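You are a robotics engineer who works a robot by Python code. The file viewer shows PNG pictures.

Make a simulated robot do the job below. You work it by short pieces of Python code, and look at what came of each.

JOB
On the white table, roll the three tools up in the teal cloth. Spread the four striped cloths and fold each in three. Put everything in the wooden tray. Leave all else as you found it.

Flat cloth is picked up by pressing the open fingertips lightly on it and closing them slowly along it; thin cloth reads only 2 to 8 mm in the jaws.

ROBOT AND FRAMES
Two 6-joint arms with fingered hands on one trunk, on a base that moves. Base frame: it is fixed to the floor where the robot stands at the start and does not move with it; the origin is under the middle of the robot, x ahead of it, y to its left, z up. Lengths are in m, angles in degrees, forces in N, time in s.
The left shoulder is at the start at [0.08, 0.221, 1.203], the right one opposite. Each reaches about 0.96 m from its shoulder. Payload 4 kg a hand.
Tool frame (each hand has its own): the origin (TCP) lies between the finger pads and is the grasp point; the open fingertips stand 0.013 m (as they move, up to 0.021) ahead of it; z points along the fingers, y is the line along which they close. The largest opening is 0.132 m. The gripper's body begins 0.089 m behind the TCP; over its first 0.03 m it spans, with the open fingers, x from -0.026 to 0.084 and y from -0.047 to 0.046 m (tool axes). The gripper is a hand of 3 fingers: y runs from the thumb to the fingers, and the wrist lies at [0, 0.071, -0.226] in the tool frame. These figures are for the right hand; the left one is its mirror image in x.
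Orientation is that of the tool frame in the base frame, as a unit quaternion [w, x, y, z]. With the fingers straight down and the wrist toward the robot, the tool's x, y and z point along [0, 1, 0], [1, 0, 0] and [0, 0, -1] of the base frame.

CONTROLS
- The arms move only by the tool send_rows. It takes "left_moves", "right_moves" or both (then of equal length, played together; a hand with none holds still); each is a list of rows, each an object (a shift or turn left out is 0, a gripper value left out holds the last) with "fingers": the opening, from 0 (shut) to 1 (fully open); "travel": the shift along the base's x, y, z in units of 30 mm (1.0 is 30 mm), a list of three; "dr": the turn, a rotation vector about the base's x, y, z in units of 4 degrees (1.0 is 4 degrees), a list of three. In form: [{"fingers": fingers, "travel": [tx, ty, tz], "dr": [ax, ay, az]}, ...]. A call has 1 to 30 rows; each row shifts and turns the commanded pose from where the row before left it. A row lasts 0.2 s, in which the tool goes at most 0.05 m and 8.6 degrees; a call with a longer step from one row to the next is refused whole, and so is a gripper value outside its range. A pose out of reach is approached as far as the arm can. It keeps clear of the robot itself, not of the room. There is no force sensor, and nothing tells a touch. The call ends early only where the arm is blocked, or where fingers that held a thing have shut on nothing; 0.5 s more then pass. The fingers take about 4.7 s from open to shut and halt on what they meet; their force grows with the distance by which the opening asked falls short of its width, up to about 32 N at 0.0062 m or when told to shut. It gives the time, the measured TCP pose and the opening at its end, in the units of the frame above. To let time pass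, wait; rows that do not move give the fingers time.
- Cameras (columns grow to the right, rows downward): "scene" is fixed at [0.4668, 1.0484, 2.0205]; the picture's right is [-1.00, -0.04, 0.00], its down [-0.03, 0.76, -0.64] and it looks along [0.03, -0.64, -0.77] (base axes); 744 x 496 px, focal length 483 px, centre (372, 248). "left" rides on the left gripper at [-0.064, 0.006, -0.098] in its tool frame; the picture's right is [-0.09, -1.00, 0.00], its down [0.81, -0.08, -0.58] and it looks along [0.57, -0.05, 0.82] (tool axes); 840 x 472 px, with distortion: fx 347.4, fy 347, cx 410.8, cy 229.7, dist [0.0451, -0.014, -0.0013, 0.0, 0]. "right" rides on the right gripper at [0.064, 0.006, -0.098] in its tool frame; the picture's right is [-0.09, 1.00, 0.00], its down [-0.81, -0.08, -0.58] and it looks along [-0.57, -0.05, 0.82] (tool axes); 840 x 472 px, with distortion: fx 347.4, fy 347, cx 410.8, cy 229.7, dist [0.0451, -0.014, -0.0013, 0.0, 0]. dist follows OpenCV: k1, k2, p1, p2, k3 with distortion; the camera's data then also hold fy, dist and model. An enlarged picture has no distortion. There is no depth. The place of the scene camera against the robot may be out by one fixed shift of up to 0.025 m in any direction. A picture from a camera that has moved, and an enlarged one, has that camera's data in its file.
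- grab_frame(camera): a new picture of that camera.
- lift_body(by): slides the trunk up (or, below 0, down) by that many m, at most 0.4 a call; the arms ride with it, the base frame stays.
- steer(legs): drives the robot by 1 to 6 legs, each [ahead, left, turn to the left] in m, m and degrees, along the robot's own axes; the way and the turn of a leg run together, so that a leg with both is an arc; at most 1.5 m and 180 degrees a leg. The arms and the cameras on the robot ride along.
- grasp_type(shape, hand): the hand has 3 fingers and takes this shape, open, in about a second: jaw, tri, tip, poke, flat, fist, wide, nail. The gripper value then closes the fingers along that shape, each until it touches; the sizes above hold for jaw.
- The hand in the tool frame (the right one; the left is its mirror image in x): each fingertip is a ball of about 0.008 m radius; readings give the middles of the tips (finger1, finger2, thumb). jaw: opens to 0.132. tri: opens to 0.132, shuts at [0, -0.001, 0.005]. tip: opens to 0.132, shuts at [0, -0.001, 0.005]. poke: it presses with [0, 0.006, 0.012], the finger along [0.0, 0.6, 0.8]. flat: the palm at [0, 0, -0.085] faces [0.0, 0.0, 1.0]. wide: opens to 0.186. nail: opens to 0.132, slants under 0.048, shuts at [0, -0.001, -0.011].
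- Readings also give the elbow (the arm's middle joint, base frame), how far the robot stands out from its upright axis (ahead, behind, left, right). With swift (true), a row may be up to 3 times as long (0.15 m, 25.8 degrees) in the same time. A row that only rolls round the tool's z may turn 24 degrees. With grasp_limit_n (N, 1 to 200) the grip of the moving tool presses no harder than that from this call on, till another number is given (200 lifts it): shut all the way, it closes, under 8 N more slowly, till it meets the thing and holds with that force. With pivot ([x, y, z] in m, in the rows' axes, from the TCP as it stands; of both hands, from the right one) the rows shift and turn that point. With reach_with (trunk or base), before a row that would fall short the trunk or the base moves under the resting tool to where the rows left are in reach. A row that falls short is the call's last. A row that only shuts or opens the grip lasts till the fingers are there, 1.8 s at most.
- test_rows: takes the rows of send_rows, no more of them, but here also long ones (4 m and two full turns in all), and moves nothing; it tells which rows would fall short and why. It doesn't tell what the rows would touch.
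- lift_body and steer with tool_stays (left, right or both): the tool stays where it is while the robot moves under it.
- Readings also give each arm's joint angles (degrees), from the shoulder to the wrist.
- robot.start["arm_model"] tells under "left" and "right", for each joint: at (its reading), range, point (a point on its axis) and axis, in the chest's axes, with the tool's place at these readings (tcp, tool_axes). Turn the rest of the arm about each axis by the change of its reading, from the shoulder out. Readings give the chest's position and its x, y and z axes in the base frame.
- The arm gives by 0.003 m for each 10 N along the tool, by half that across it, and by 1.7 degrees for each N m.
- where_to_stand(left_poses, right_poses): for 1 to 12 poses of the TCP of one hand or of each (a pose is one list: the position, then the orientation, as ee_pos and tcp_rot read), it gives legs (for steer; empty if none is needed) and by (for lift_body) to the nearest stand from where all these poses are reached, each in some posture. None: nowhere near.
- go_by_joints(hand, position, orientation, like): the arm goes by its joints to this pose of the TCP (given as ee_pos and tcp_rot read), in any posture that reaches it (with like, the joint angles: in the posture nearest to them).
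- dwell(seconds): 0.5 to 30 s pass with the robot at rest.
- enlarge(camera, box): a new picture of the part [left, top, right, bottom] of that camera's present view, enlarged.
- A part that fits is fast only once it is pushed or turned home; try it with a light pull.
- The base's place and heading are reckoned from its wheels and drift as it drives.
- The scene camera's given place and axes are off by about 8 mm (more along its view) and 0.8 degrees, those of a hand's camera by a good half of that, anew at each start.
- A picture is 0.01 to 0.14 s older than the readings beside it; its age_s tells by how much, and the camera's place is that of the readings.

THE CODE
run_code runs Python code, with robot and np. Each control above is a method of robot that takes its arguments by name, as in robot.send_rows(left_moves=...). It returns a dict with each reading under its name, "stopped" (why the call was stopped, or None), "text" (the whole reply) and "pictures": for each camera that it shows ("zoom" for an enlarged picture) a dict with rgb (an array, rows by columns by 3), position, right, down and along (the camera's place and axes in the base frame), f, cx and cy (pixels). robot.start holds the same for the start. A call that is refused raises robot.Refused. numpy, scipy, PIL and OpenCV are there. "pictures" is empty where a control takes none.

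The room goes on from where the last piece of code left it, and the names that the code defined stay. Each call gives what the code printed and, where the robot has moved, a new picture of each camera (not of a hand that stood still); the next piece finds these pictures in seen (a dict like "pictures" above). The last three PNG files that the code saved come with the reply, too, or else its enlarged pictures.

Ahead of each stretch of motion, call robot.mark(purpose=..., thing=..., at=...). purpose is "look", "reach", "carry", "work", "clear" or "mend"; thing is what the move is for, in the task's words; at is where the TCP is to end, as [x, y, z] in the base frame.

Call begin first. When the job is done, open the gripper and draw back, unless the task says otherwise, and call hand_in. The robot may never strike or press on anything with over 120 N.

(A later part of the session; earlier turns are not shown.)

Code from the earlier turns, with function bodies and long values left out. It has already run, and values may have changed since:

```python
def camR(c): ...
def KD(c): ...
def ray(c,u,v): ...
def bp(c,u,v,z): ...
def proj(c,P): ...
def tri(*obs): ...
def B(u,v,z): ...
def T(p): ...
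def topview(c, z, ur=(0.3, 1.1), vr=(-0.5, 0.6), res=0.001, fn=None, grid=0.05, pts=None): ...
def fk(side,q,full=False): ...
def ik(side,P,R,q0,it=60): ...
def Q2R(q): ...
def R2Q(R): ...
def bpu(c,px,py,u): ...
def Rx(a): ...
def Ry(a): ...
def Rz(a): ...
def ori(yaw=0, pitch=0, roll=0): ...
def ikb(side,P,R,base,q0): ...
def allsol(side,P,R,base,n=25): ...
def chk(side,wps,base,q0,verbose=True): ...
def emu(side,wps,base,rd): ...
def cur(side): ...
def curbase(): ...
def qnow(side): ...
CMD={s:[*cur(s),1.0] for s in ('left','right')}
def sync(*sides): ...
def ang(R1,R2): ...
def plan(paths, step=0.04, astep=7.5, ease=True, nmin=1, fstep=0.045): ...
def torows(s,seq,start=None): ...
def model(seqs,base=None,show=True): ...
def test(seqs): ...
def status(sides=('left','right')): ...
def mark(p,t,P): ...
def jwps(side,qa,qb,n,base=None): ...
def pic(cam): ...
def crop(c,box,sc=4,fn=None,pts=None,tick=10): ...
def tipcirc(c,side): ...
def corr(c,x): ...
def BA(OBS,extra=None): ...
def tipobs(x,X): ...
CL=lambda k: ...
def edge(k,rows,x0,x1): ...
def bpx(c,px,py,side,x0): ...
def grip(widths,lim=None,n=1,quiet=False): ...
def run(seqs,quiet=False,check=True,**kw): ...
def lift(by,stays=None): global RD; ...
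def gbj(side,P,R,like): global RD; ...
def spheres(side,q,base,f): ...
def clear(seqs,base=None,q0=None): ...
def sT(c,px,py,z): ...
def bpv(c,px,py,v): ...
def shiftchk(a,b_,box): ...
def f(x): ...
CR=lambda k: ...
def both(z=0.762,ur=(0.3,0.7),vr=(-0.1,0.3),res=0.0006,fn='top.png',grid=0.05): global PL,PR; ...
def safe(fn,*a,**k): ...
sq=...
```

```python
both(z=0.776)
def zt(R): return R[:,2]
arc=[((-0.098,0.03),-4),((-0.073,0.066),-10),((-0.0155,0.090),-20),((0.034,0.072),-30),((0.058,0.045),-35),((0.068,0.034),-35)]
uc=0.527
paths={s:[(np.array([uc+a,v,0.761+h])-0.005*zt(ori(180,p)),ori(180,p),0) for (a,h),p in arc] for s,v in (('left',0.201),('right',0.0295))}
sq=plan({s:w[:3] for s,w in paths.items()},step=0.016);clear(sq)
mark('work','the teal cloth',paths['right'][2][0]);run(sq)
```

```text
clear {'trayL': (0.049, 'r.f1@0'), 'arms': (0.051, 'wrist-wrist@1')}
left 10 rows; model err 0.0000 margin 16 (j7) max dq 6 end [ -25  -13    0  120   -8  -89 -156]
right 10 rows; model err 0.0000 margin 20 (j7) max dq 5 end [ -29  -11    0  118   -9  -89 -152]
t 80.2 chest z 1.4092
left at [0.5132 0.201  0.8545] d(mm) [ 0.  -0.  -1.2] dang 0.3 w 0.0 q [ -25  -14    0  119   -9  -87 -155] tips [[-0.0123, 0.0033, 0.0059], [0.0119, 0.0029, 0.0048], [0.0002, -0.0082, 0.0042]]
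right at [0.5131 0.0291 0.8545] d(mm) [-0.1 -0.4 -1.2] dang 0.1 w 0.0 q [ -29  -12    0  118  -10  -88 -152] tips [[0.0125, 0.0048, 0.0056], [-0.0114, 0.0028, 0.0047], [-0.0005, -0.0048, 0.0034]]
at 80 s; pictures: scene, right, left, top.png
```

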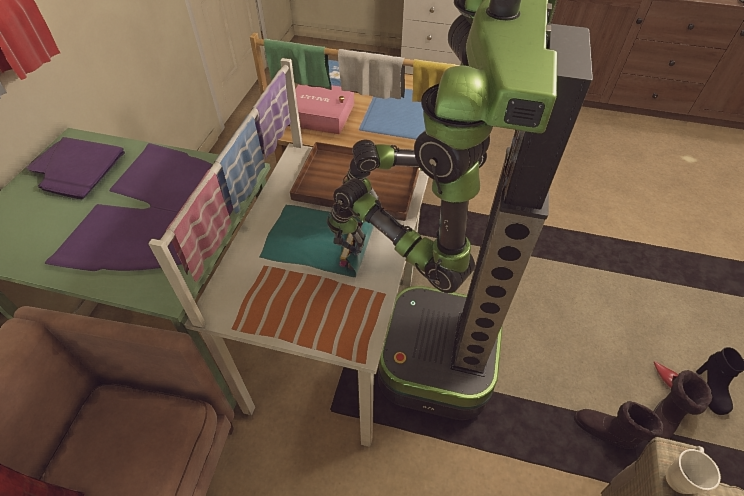

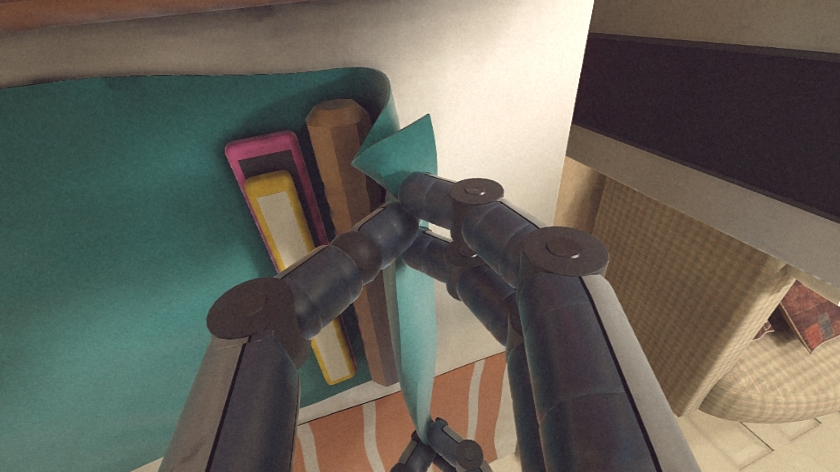

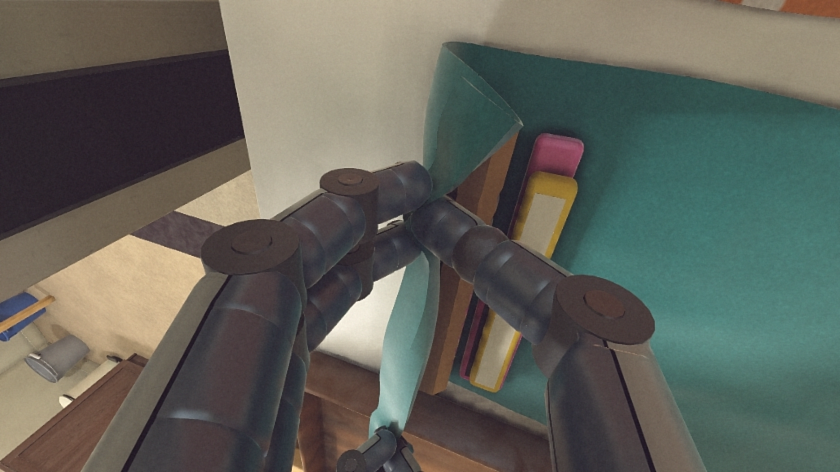

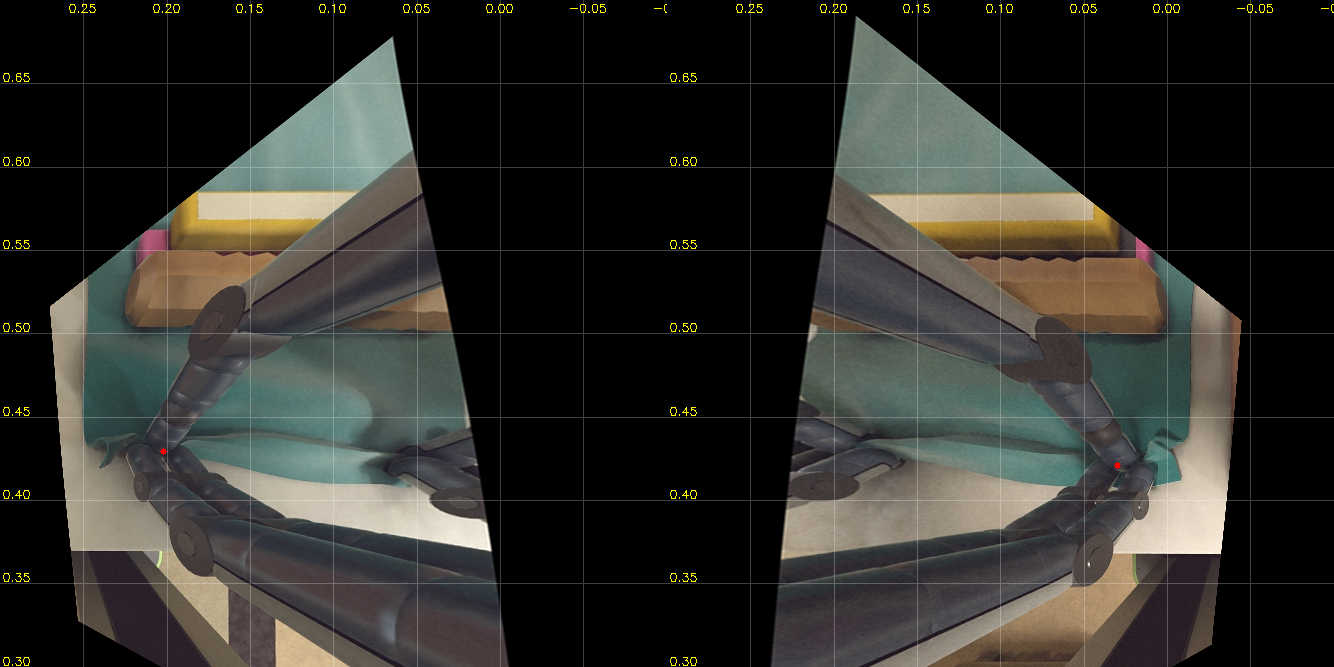

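```python
both(z=0.778,ur=(0.4,0.7))
uc=0.522
paths={s:[(np.array([uc+a,v,0.761+h])-0.005*zt(ori(180,p)),ori(180,p),0) for (a,h),p in arc] for s,v in (('left',0.201),('right',0.0295))}
sq=plan({s:w[3:] for s,w in paths.items()},step=0.014);clear(sq)
mark('work','the teal cloth',paths['right'][-1][0]);run(sq)
```

```text
clear {'table': (0.042, 'l.kt@8'), 'trayL': (0.049, 'r.f1@8'), 'arms': (0.052, 'wrist-wrist@8')}
left 9 rows; model err 0.0001 margin 9 (j7) max dq 4 end [ -17    6    0   88   -1  -90 -163]
right 9 rows; model err 0.0001 margin 12 (j7) max dq 4 end [ -20    8    0   87   -2  -90 -160]
t 83.2 chest z 1.4092
left at [0.5933 0.201  0.798 ] d(mm) [ 0.5  0.  -1.1] dang 0.3 w 0.0 q [ -17    6    0   88   -2  -89 -163] tips [[-0.0123, 0.0033, 0.0059], [0.0119, 0.0029, 0.0048], [0.0002, -0.0082, 0.0042]]
right at [0.5934 0.0296 0.7981] d(mm) [ 0.5  0.1 -1. ] dang 0.3 w 0.0 q [ -20    7    0   86   -2  -89 -160] tips [[0.0125, 0.0048, 0.0056], [-0.0114, 0.0028, 0.0047], [-0.0005, -0.0048, 0.0034]]
at 83 s; pictures: scene, right, left, top.png
```

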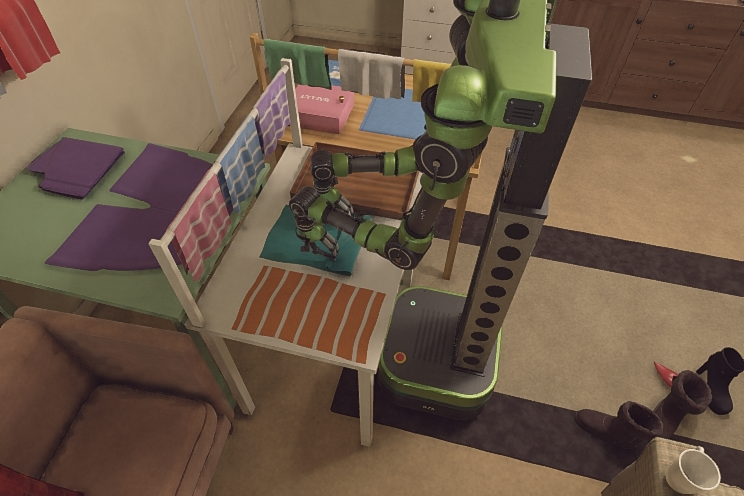

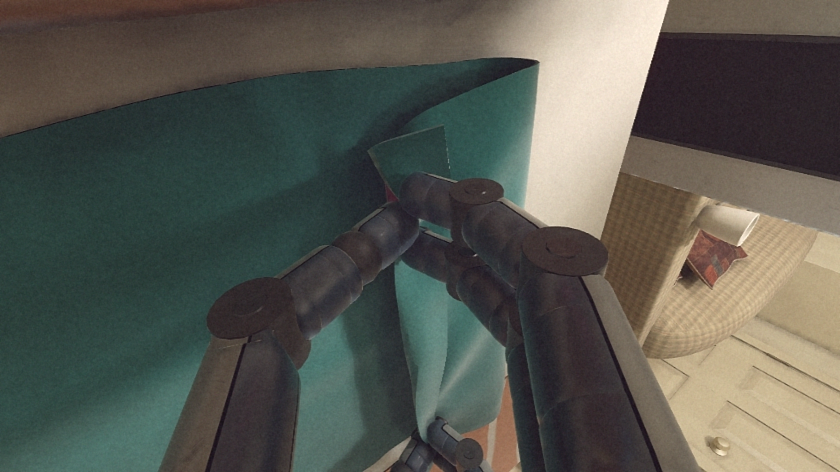

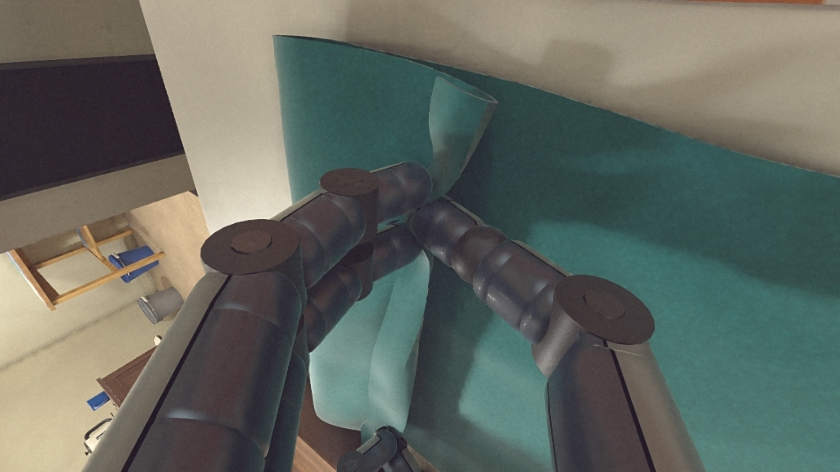

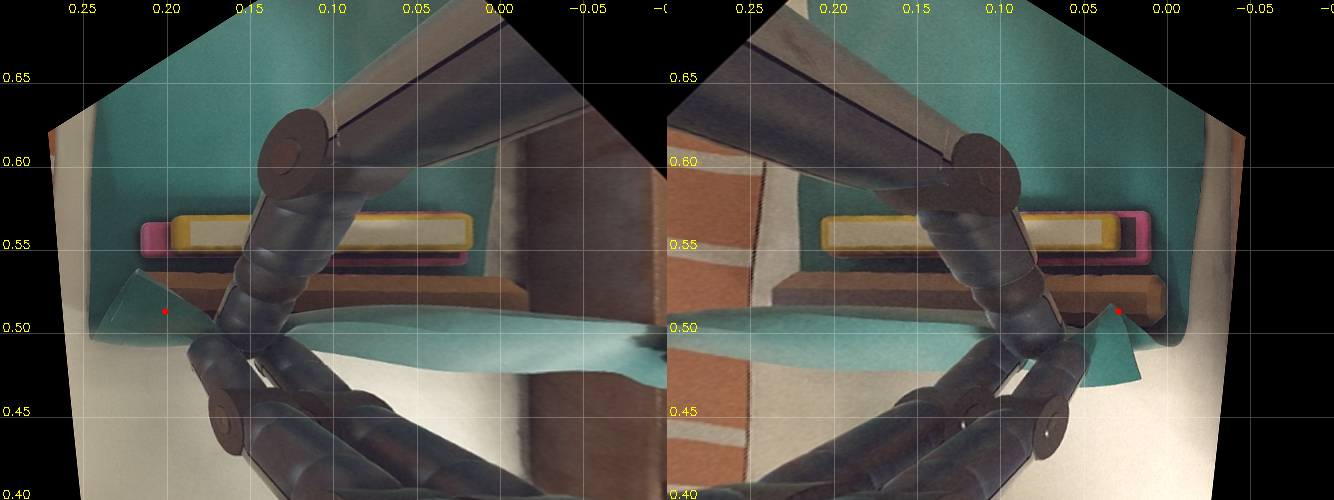

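```python
both(z=0.778,ur=(0.4,0.7),fn='a.png')
run(plan({s:[((0.603,v,0.792),ori(180,-38),0)] for s,v in (('left',0.201),('right',0.0295))},step=0.005),quiet=True)
mark('clear','the teal cloth',(0.63,0.02,0.85))
safe(grip,{'left':0.022,'right':0.022})
sq=plan({'left':[((0.625,0.203,0.81),ori(180,-35),0.026),((0.625,0.215,0.85),ori(180,-15),0.035)],'right':[((0.625,0.027,0.81),ori(180,-35),0.026),((0.625,0.012,0.85),ori(180,-15),0.035)]},step=0.014);clear(sq);safe(run,sq)
both(z=0.778,ur=(0.4,0.7))
```

```text
left 1 rows; model err 0.0000 margin 8 (j7) max dq 1 end [ -16    9    0   83    0  -90 -164]
right 1 rows; model err 0.0000 margin 11 (j7) max dq 1 end [ -19   11    0   81   -1  -90 -161]
t 88.1 chest z 1.4092
left at [0.604  0.2008 0.7907] d(mm) [ 1.  -0.2 -1.3] dang 0.1 w 0.0221 q [ -16    9    0   82    0  -89 -164] tips [[-0.0113, 0.0198, 0.0064], [0.0115, 0.0194, 0.0051], [0.0004, -0.0202, 0.004]]
right at [0.6038 0.0294 0.7904] d(mm) [ 0.8 -0.1 -1.6] dang 0.3 w 0.0234 q [ -19   11    0   80   -1  -88 -161] tips [[0.0124, 0.0185, 0.0046], [-0.0123, 0.0186, 0.005], [0.0001, -0.0206, 0.0049]]
clear {'table': (0.033, 'l.kt@0'), 'trayL': (0.049, 'r.f1@1'), 'arms': (0.052, 'wrist-wrist@0')}
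left 7 rows; model err 0.0000 margin 8 (j7) max dq 7 end [ -17   -1    0  107   -7  -82 -163]
right 7 rows; model err 0.0001 margin 10 (j7) max dq 7 end [ -20    0    0  106   -8  -82 -161]
t 90.8 chest z 1.4092
left at [0.6252 0.2145 0.8486] d(mm) [ 0.2 -0.5 -1.4] dang 0.2 w 0.0343 q [ -17   -2    0  107   -7  -81 -163] tips [[-0.0125, 0.0248, 0.0058], [0.0118, 0.0247, 0.0067], [0.0007, -0.0276, 0.0039]]
right at [0.6247 0.0116 0.8485] d(mm) [-0.3 -0.4 -1.5] dang 0.2 w 0.0347 q [ -20    0    0  105   -8  -81 -160] tips [[0.0116, 0.0259, 0.0052], [-0.0126, 0.0245, 0.0054], [0.0, -0.0262, 0.0044]]
at 91 s; pictures: scene, right, left, a.png, top.png
```

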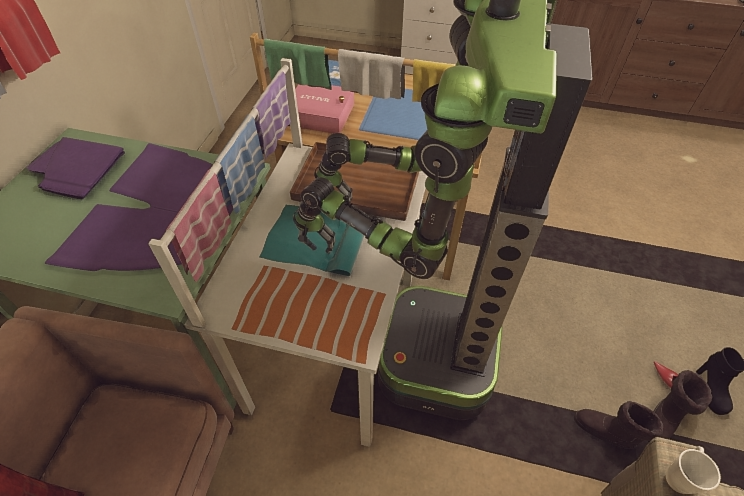

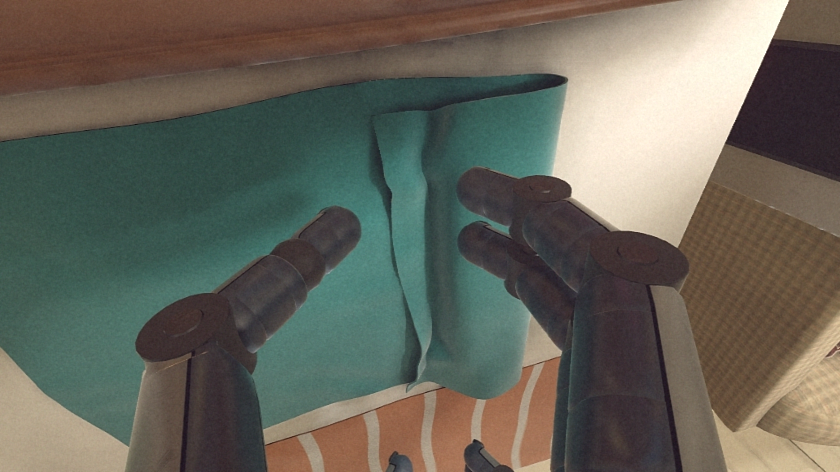

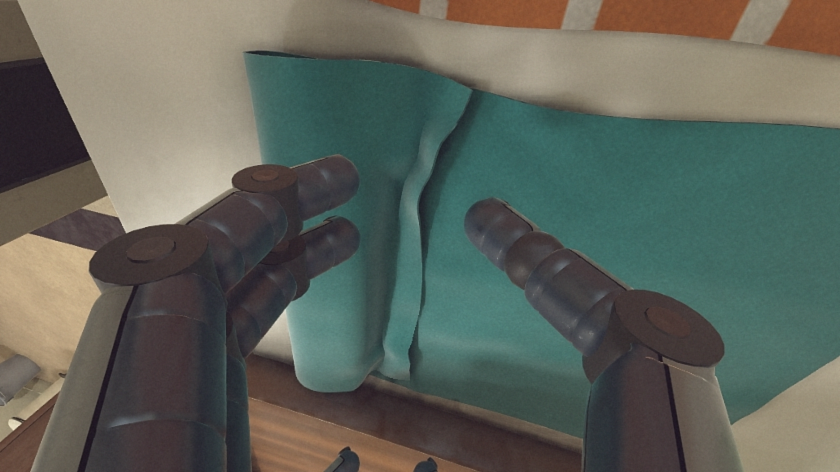

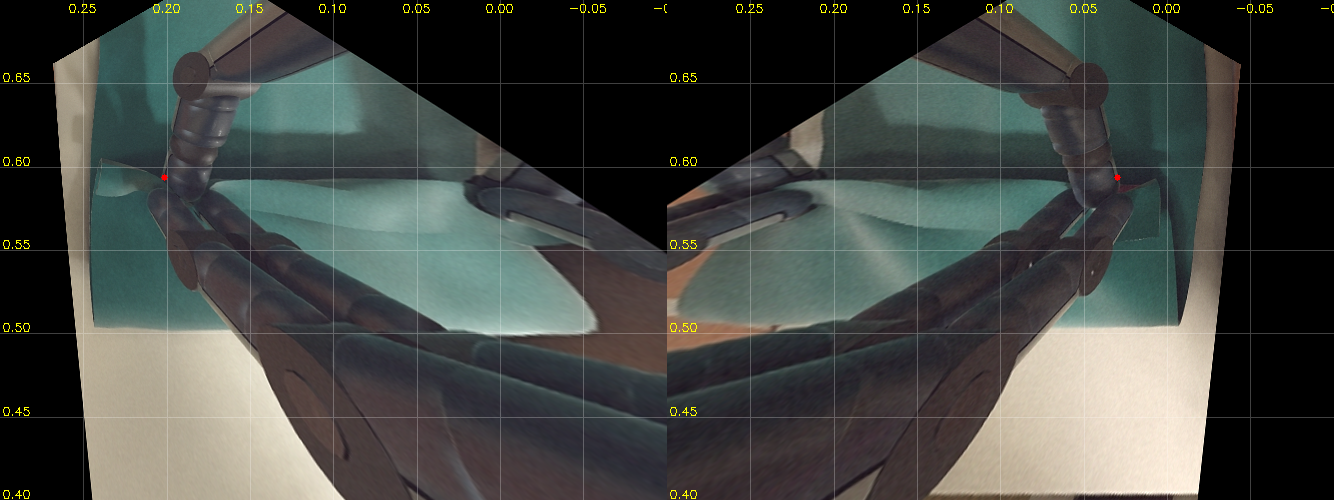

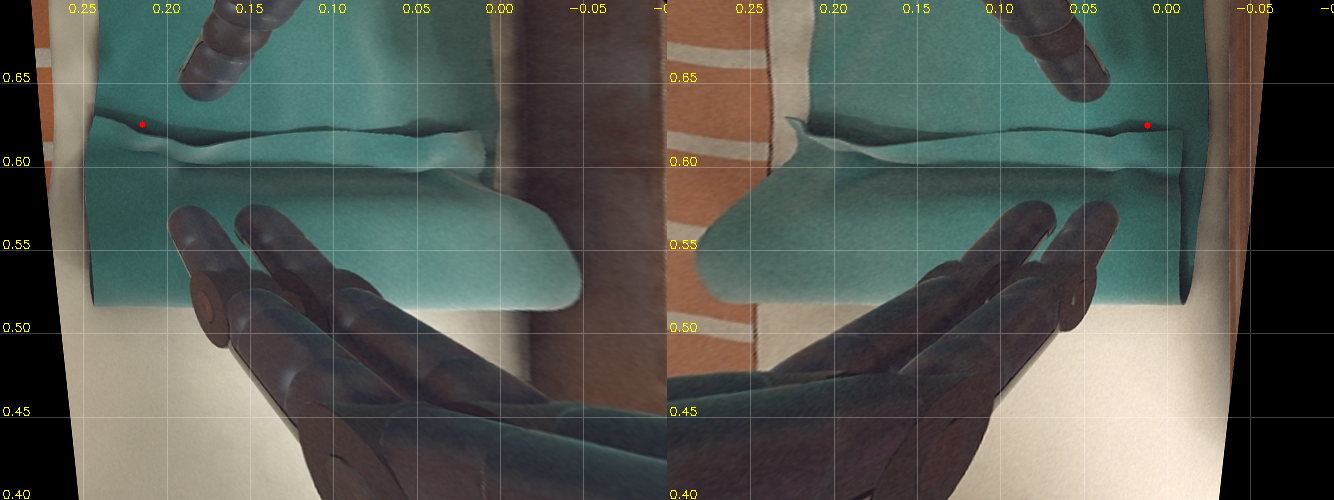

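```python
sq=plan({'left':[((0.76,0.203,0.84),ori(180,0),0.036),((0.825,0.198,0.805),ori(180,2),0.036)],'right':[((0.76,0.022,0.84),ori(180,0),0.036),((0.825,0.024,0.805),ori(180,2),0.036)]},step=0.03);clear(sq)
mark('reach','the far edge of the teal cloth',(0.825,0.024,0.805));run(sq)
both(z=0.762,ur=(0.65,1.0))
```

```text
clear {'rail': (0.022, 'r.palmT@7'), 'trayL': (0.044, 'r.f1@7'), 'arms': (0.054, 'wrist-wrist@7')}
left 8 rows; model err 0.0000 margin 9 (j7) max dq 8 end [ -14   19    0   72  -13  -50 -161]
right 8 rows; model err 0.0000 margin 11 (j7) max dq 8 end [ -17   20    0   70  -14  -50 -159]
t 92.9 chest z 1.4092
left at [0.8245 0.1977 0.8038] d(mm) [-0.5 -0.3 -1.2] dang 0.3 w 0.0345 q [ -14   19    0   71  -13  -50 -161] tips [[-0.0125, 0.0248, 0.0058], [0.0118, 0.0247, 0.0067], [0.0007, -0.0276, 0.0039]]
right at [0.8246 0.0235 0.804 ] d(mm) [-0.4 -0.5 -1. ] dang 0.2 w 0.0348 q [ -16   20    0   70  -14  -50 -158] tips [[0.0116, 0.0259, 0.0052], [-0.0126, 0.0245, 0.0054], [0.0, -0.0262, 0.0044]]
at 93 s; pictures: scene, right, left, top.png
```

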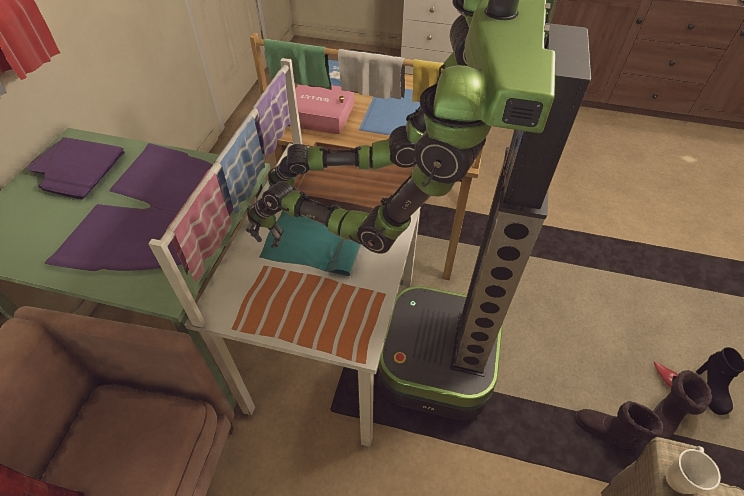

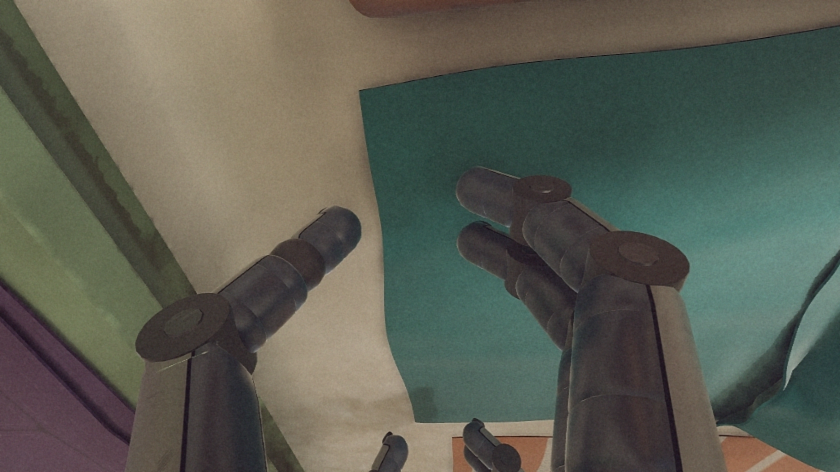

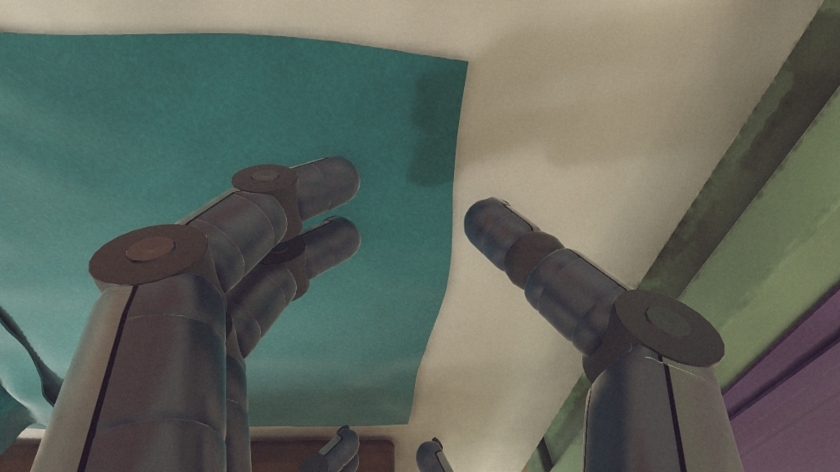

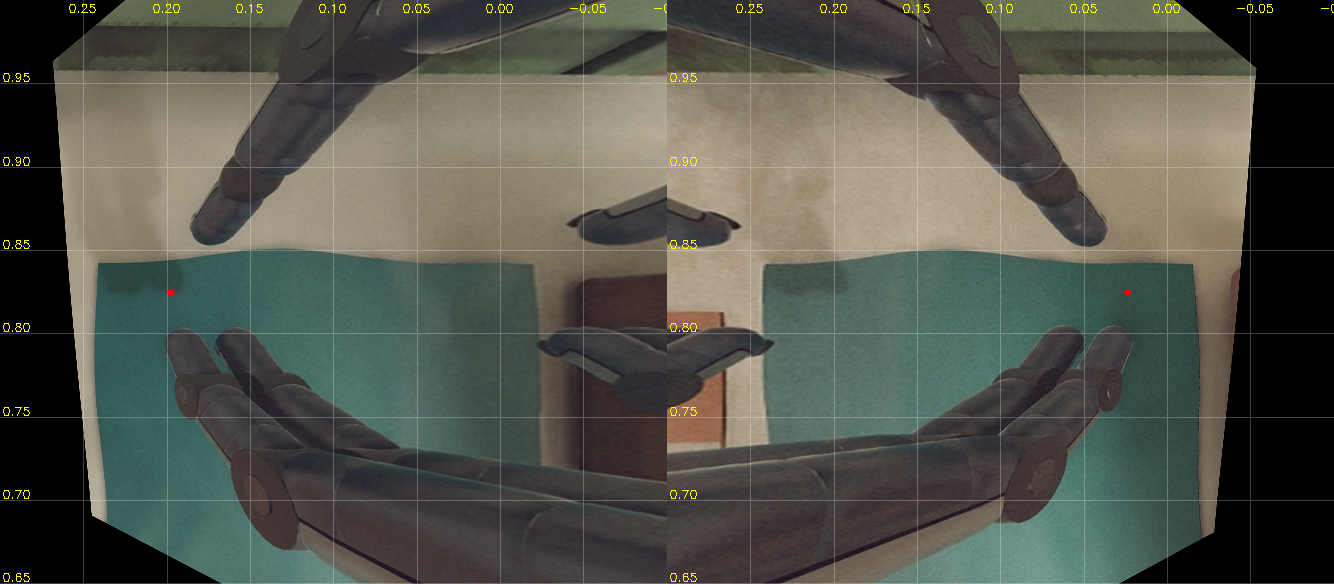

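```python
mark('reach','the far edge of the teal cloth',(0.828,0.022,0.772))
run(plan({'left':[((0.828,0.2,0.785),ori(180,-1.5),0.028),((0.828,0.2,0.7735),ori(180,-1.5),0.028)],'right':[((0.827,0.024,0.785),ori(180,-1.5),0.028),((0.827,0.024,0.7735),ori(180,-1.5),0.028)]},step=[0.012,0.005]))
safe(grip,{'left':0,'right':0},20)
```

```text
left 5 rows; model err 0.0001 margin 11 (j7) max dq 4 end [ -14   22    0   62  -12  -47 -161]
right 5 rows; model err 0.0001 margin 13 (j7) max dq 4 end [ -16   24    0   60  -13  -47 -158]
t 94.3 chest z 1.4094
left at [0.8282 0.1999 0.7744] d(mm) [ 0.2 -0.1  0.9] dang 0.5 w 0.0281 q [ -14   22    0   62  -12  -46 -160] tips [[-0.011, 0.0214, 0.0048], [0.0123, 0.022, 0.0048], [0.0008, -0.0229, 0.0036]]
right at [0.8268 0.0233 0.7746] d(mm) [-0.2 -0.7  1.1] dang 0.4 w 0.0282 q [ -16   23    0   60  -14  -46 -158] tips [[0.0118, 0.022, 0.0046], [-0.0124, 0.022, 0.0052], [0.0004, -0.0223, 0.0039]]
left 1 rows; model err 0.0000 margin 11 (j7) max dq 1 end [ -14   23    0   62  -12  -47 -161]
right 1 rows; model err 0.0001 margin 14 (j7) max dq 1 end [ -16   24    0   60  -13  -47 -158]
t 96.6 chest z 1.4093
left at [0.8279 0.1989 0.7751] d(mm) [-0.1 -1.1  1.6] dang 0.3 w 0.0 q [ -14   22    0   61  -12  -47 -160] tips [[-0.012, 0.0036, 0.0056], [0.0117, 0.0055, 0.0062], [0.0001, -0.0069, 0.0034]]
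right at [0.8278 0.0237 0.7758] d(mm) [ 0.8 -0.3  2.3] dang 0.5 w 0.0 q [ -16   24    0   60  -14  -46 -158] tips [[0.0124, 0.0026, 0.005], [-0.0121, 0.0036, 0.0052], [0.0001, -0.0016, 0.0026]]
at 97 s; pictures: scene, right, left
```

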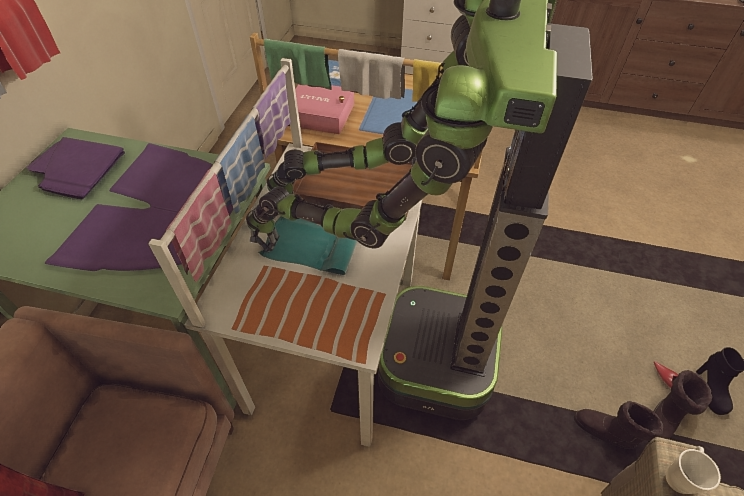

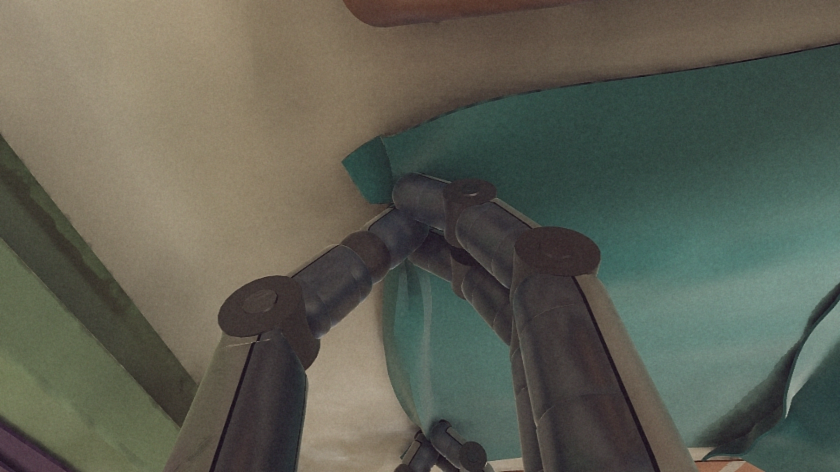

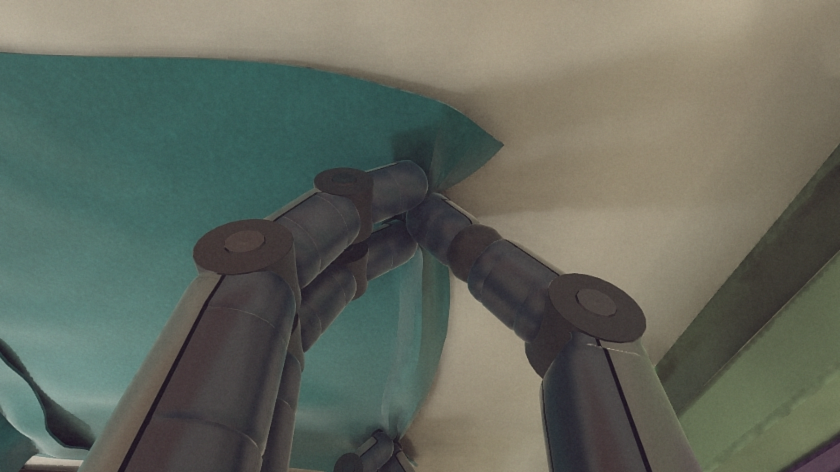

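```python
def two(wp,vl,vr,yaw=(180,180)):
    return {s:[((w[0],v,w[1]),ori(y,w[2]),w[3] if len(w)>3 else None) for w in wp] for s,v,y in (('left',vl,yaw[0]),('right',vr,yaw[1]))}
sq=plan(two([(0.818,0.80,3),(0.775,0.87,15),(0.69,0.925,25),(0.60,0.93,20)],0.2,0.024),step=[0.012,0.025,0.03,0.03]);clear(sq)
mark('work','the teal cloth',(0.60,0.024,0.93));run(sq)
both(z=0.778,ur=(0.4,0.8))
```

```text
clear {'rail': (0.017, 'l.palmT@0'), 'trayL': (0.044, 'r.f1@2'), 'trayF': (0.044, 'r.f1@0'), 'arms': (0.056, 'wrist-wrist@0')}
left 14 rows; model err 0.0001 margin 11 (j7) max dq 8 end [ -32  -22    0  131  -33  -58 -143]
right 14 rows; model err 0.0000 margin 14 (j7) max dq 8 end [ -36  -20    0  130  -35  -61 -141]
t 100.0 chest z 1.4092
left at [0.6    0.2004 0.9293] d(mm) [-0.   0.4 -0.7] dang 0.3 w 0.0 q [ -32  -22    0  130  -34  -57 -142] tips [[-0.012, 0.0036, 0.0056], [0.0117, 0.0055, 0.0062], [0.0001, -0.0059, 0.0042]]
right at [0.5998 0.0234 0.9283] d(mm) [-0.2 -0.6 -1.7] dang 0.3 w 0.0 q [ -36  -21    0  129  -36  -59 -140] tips [[0.0124, 0.0026, 0.005], [-0.0115, 0.0035, 0.0034], [-0.0003, 0.0002, 0.0039]]
at 100 s; pictures: scene, right, left, top.png
```

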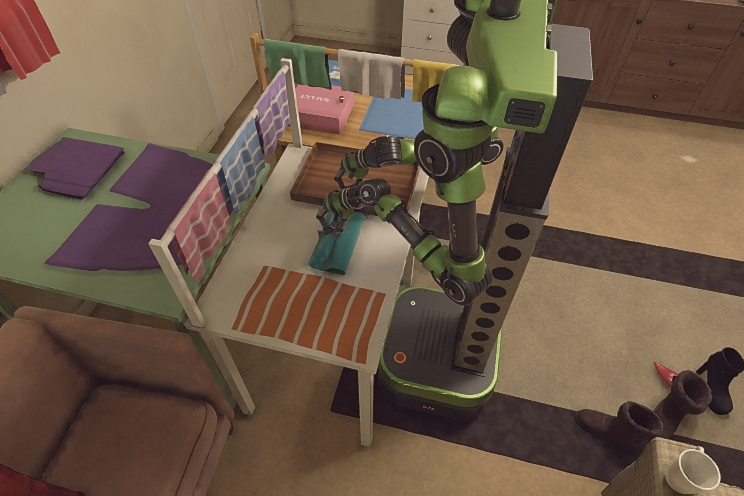

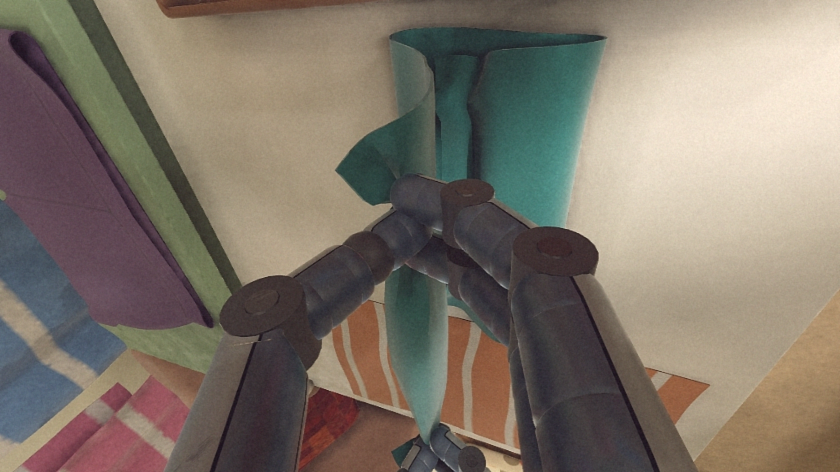

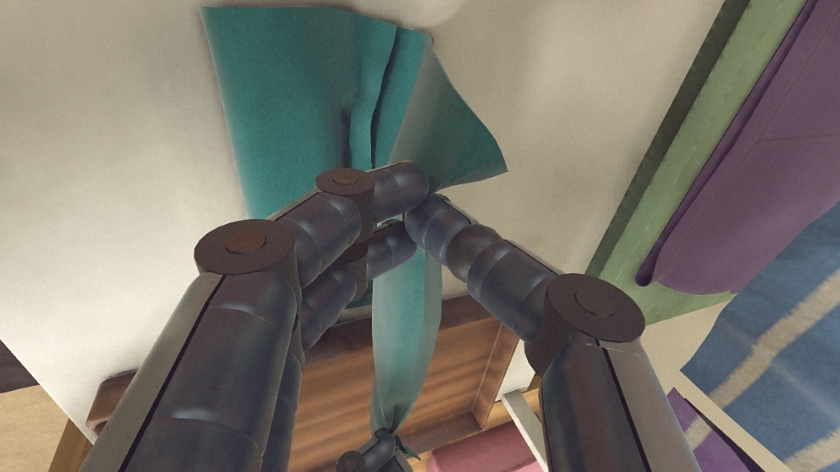

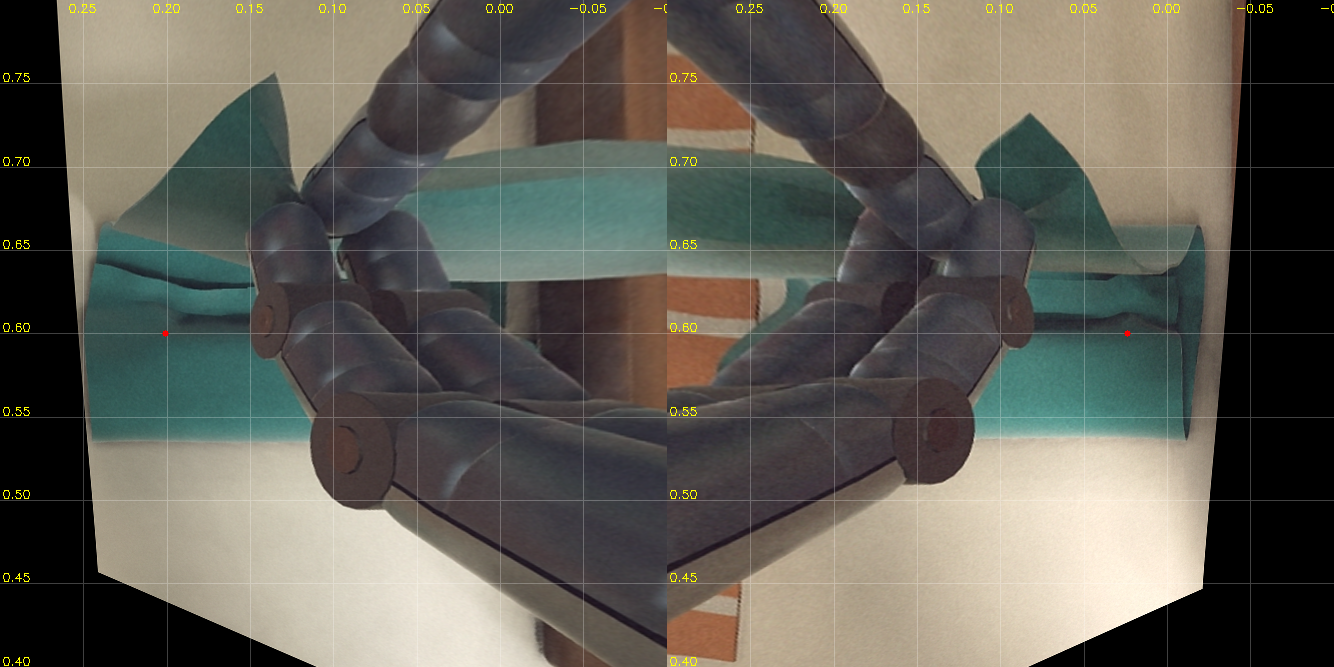

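```python
sq=plan(two([(0.515,0.905,8),(0.45,0.855,2),(0.42,0.805,0),(0.412,0.783,0)],0.2,0.026),step=[0.03,0.025,0.02,0.01]);clear(sq)
mark('work','the teal cloth',(0.412,0.026,0.783));run(sq)
both(z=0.778,ur=(0.35,0.7))
```

```text
clear {'trayL': (0.046, 'r.f1@12'), 'trayN': (0.046, 'r.f1@11'), 'wpost': (0.04, 'r.elbow@12'), 'wrail': (0.034, 'r.elbow@11'), 'arms': (0.054, 'wrist-wrist@12')}
left 13 rows; model err 0.0000 margin 12 (j4) max dq 4 end [ -57  -36    0  121  -36  -65 -113]
right 13 rows; model err 0.0000 margin 14 (j4) max dq 4 end [ -61  -33    0  119  -37  -68 -111]
t 103.2 chest z 1.4092
left at [0.4116 0.2    0.7819] d(mm) [-0.4 -0.  -1.1] dang 0.3 w 0.0 q [ -58  -36    0  120  -37  -64 -112] tips [[-0.012, 0.0036, 0.0056], [0.0117, 0.0055, 0.0062], [0.0001, -0.0059, 0.0042]]
right at [0.411  0.025  0.7822] d(mm) [-1.  -1.  -0.8] dang 0.2 w 0.0 q [ -61  -34    0  118  -38  -67 -110] tips [[0.0124, 0.0026, 0.005], [-0.0115, 0.0035, 0.0034], [-0.0003, 0.0002, 0.0039]]
at 103 s; pictures: scene, right, left, top.png
```

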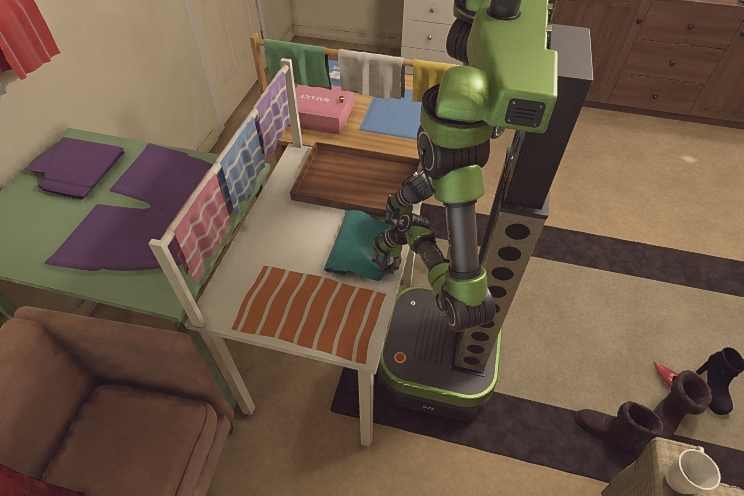

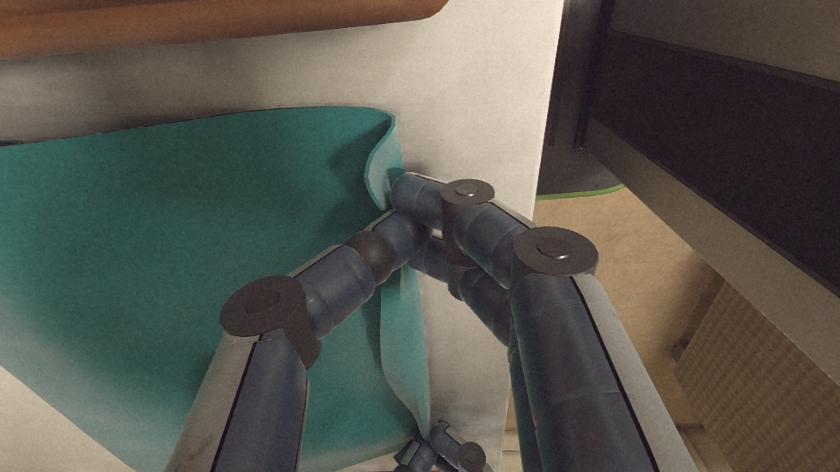

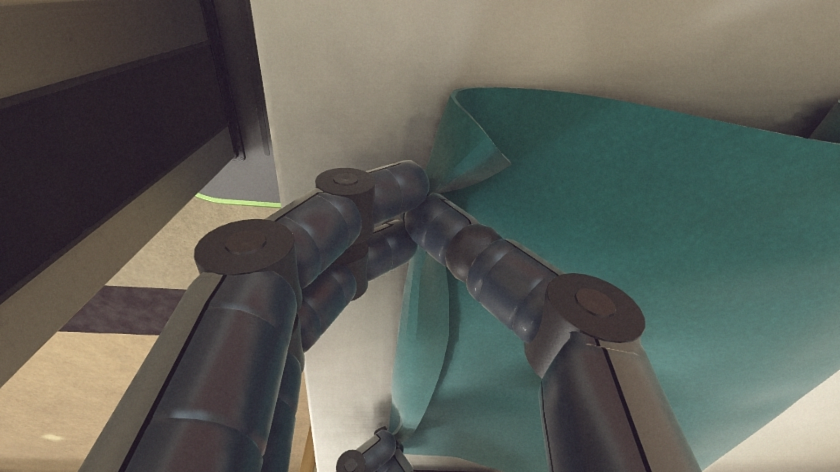

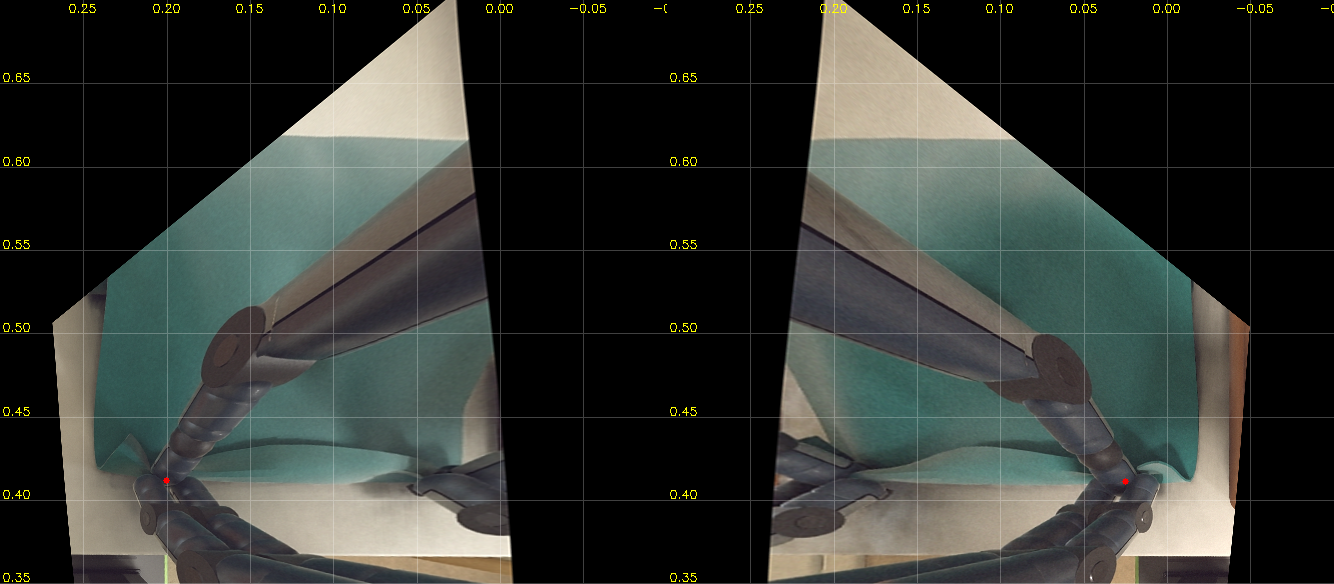

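```python
mark('clear','the teal cloth',(0.43,0.02,0.85))
safe(grip,{'left':0.022,'right':0.022},quiet=True)
mark('reach','the roll of tools',(0.555,0.16,0.84))
sq=plan({'left':[((0.41,0.2,0.815),ori(180),0.03),((0.48,0.18,0.85),ori(180,4),0.06),((0.56,0.16,0.84),ori(180,8),0.10)],'right':[((0.41,0.024,0.815),ori(180),0.03),((0.45,-0.01,0.85),ori(180,0),0.045),((0.50,-0.04,0.87),ori(180,5),0.06)]},step=0.02);clear(sq);safe(run,sq)
both(z=0.78,ur=(0.35,0.7))
robot.enlarge(camera='scene',box=[300,215,400,285]);
```

```text
clear {'trayL': (0.037, 'r.f1@5'), 'trayN': (0.038, 'r.f1@5'), 'wpost': (0.035, 'r.elbow@2'), 'wrail': (0.03, 'r.elbow@2'), 'arms': (0.054, 'wrist-wrist@0')}
left 15 rows; model err 0.0000 margin 18 (j4) max dq 3 end [ -39  -19    0  118  -32  -63 -135]
right 15 rows; model err 0.0001 margin 14 (j4) max dq 5 end [ -27  -33    0  133  -22  -60 -149]
t 108.6 chest z 1.4092
left at [0.56   0.1605 0.8389] d(mm) [-0.   0.5 -1.1] dang 0.3 w 0.1008 q [ -40  -19    0  117  -32  -62 -134] tips [[-0.0118, 0.0573, 0.006], [0.0121, 0.0574, 0.0059], [-0.0002, -0.0594, 0.0034]]
right at [ 0.5001 -0.0405  0.8681] d(mm) [ 0.1 -0.5 -1.9] dang 0.2 w 0.0593 q [ -27  -34    0  132  -22  -59 -148] tips [[0.0114, 0.0384, 0.0061], [-0.0121, 0.0382, 0.0048], [0.0003, -0.0388, 0.0044]]
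at 109 s; pictures: scene, right, left, top.png
```

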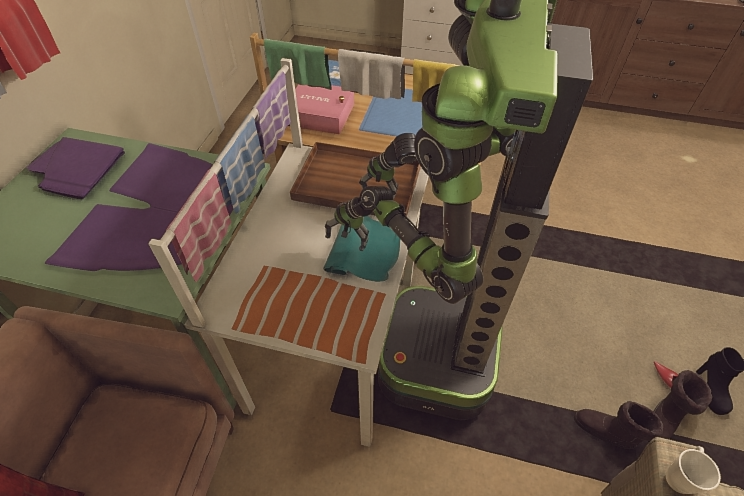

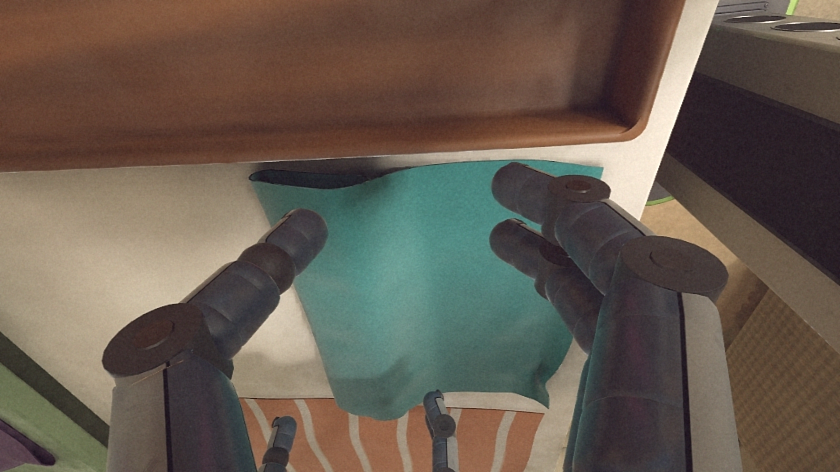

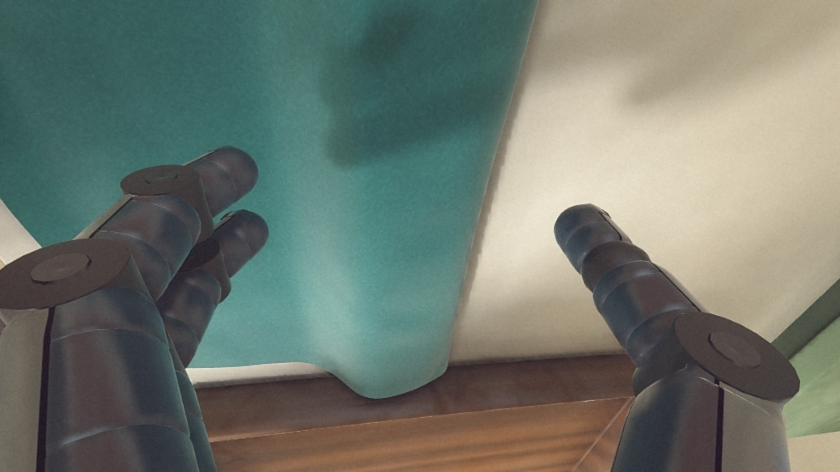

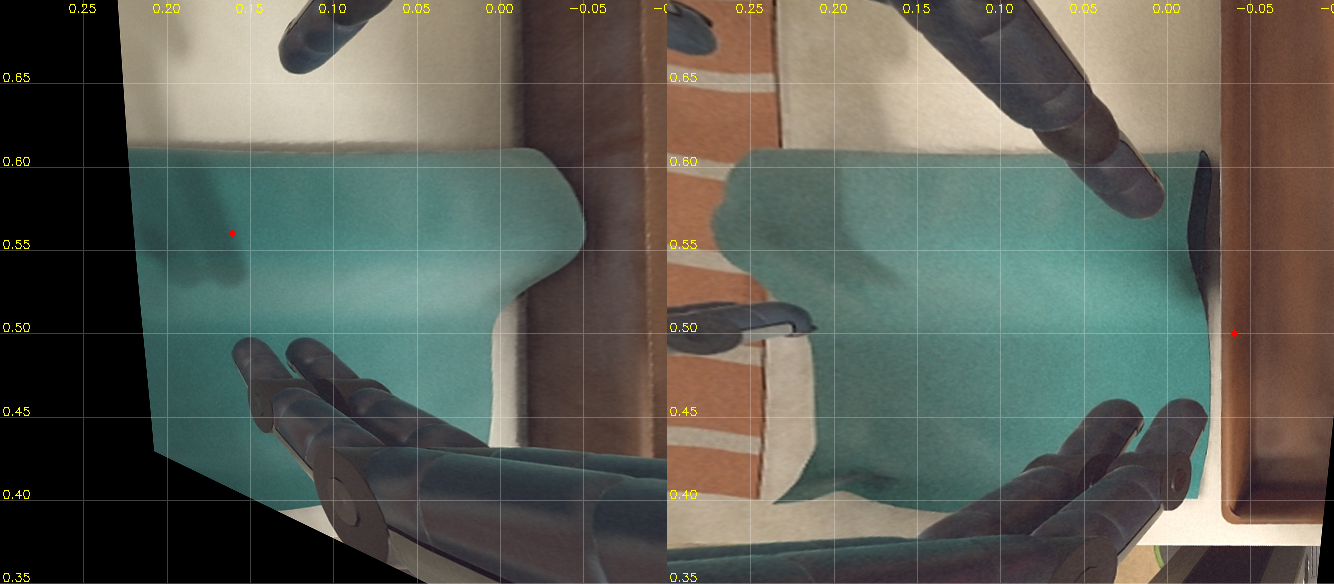

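```python
mark('reach','the roll of tools',(0.572,0.158,0.779))
sq=plan({'left':[((0.571,0.158,0.80),ori(180,4),0.098),((0.572,0.158,0.7805),ori(180,3),0.098)]},step=[0.016,0.008]);clear(sq);run(sq)
safe(grip,{'left':0},15)
print(CMD['left'])
```

```text
clear {'arms': (0.091, 'wrist-wrist@0')}
left 7 rows; model err 0.0001 margin 30 (j4) max dq 3 end [ -36  -15    0  106  -28  -58 -136]
t 110.4 chest z 1.4092
left at [0.5724 0.1578 0.7793] d(mm) [ 0.4 -0.2 -1.2] dang 0.3 w 0.0996 q [ -36  -15    0  105  -29  -56 -135] tips [[-0.0112, 0.0573, 0.0058], [0.0115, 0.0568, 0.0067], [0.0001, -0.0583, 0.0045]]
left 1 rows; model err 0.0000 margin 36 (j7) max dq 1 end [ -36  -15    0  106  -28  -58 -136]
t 116.0 chest z 1.4093
left at [0.5728 0.1576 0.7798] d(mm) [ 0.8 -0.4 -0.7] dang 0.5 w 0.0511 q [ -36  -15    0  106  -29  -56 -135] tips [[-0.0125, 0.0144, 0.0062], [0.0125, 0.0152, 0.0058], [-0.0001, -0.0581, 0.0024]]
[array([0.572 , 0.158 , 0.7805]), array([[-0.    , -0.9986,  0.0523],
       [-1.    ,  0.    ,  0.    ],
       [-0.    , -0.0523, -0.9986]]), 0.0]
at 116 s; pictures: scene, left
```

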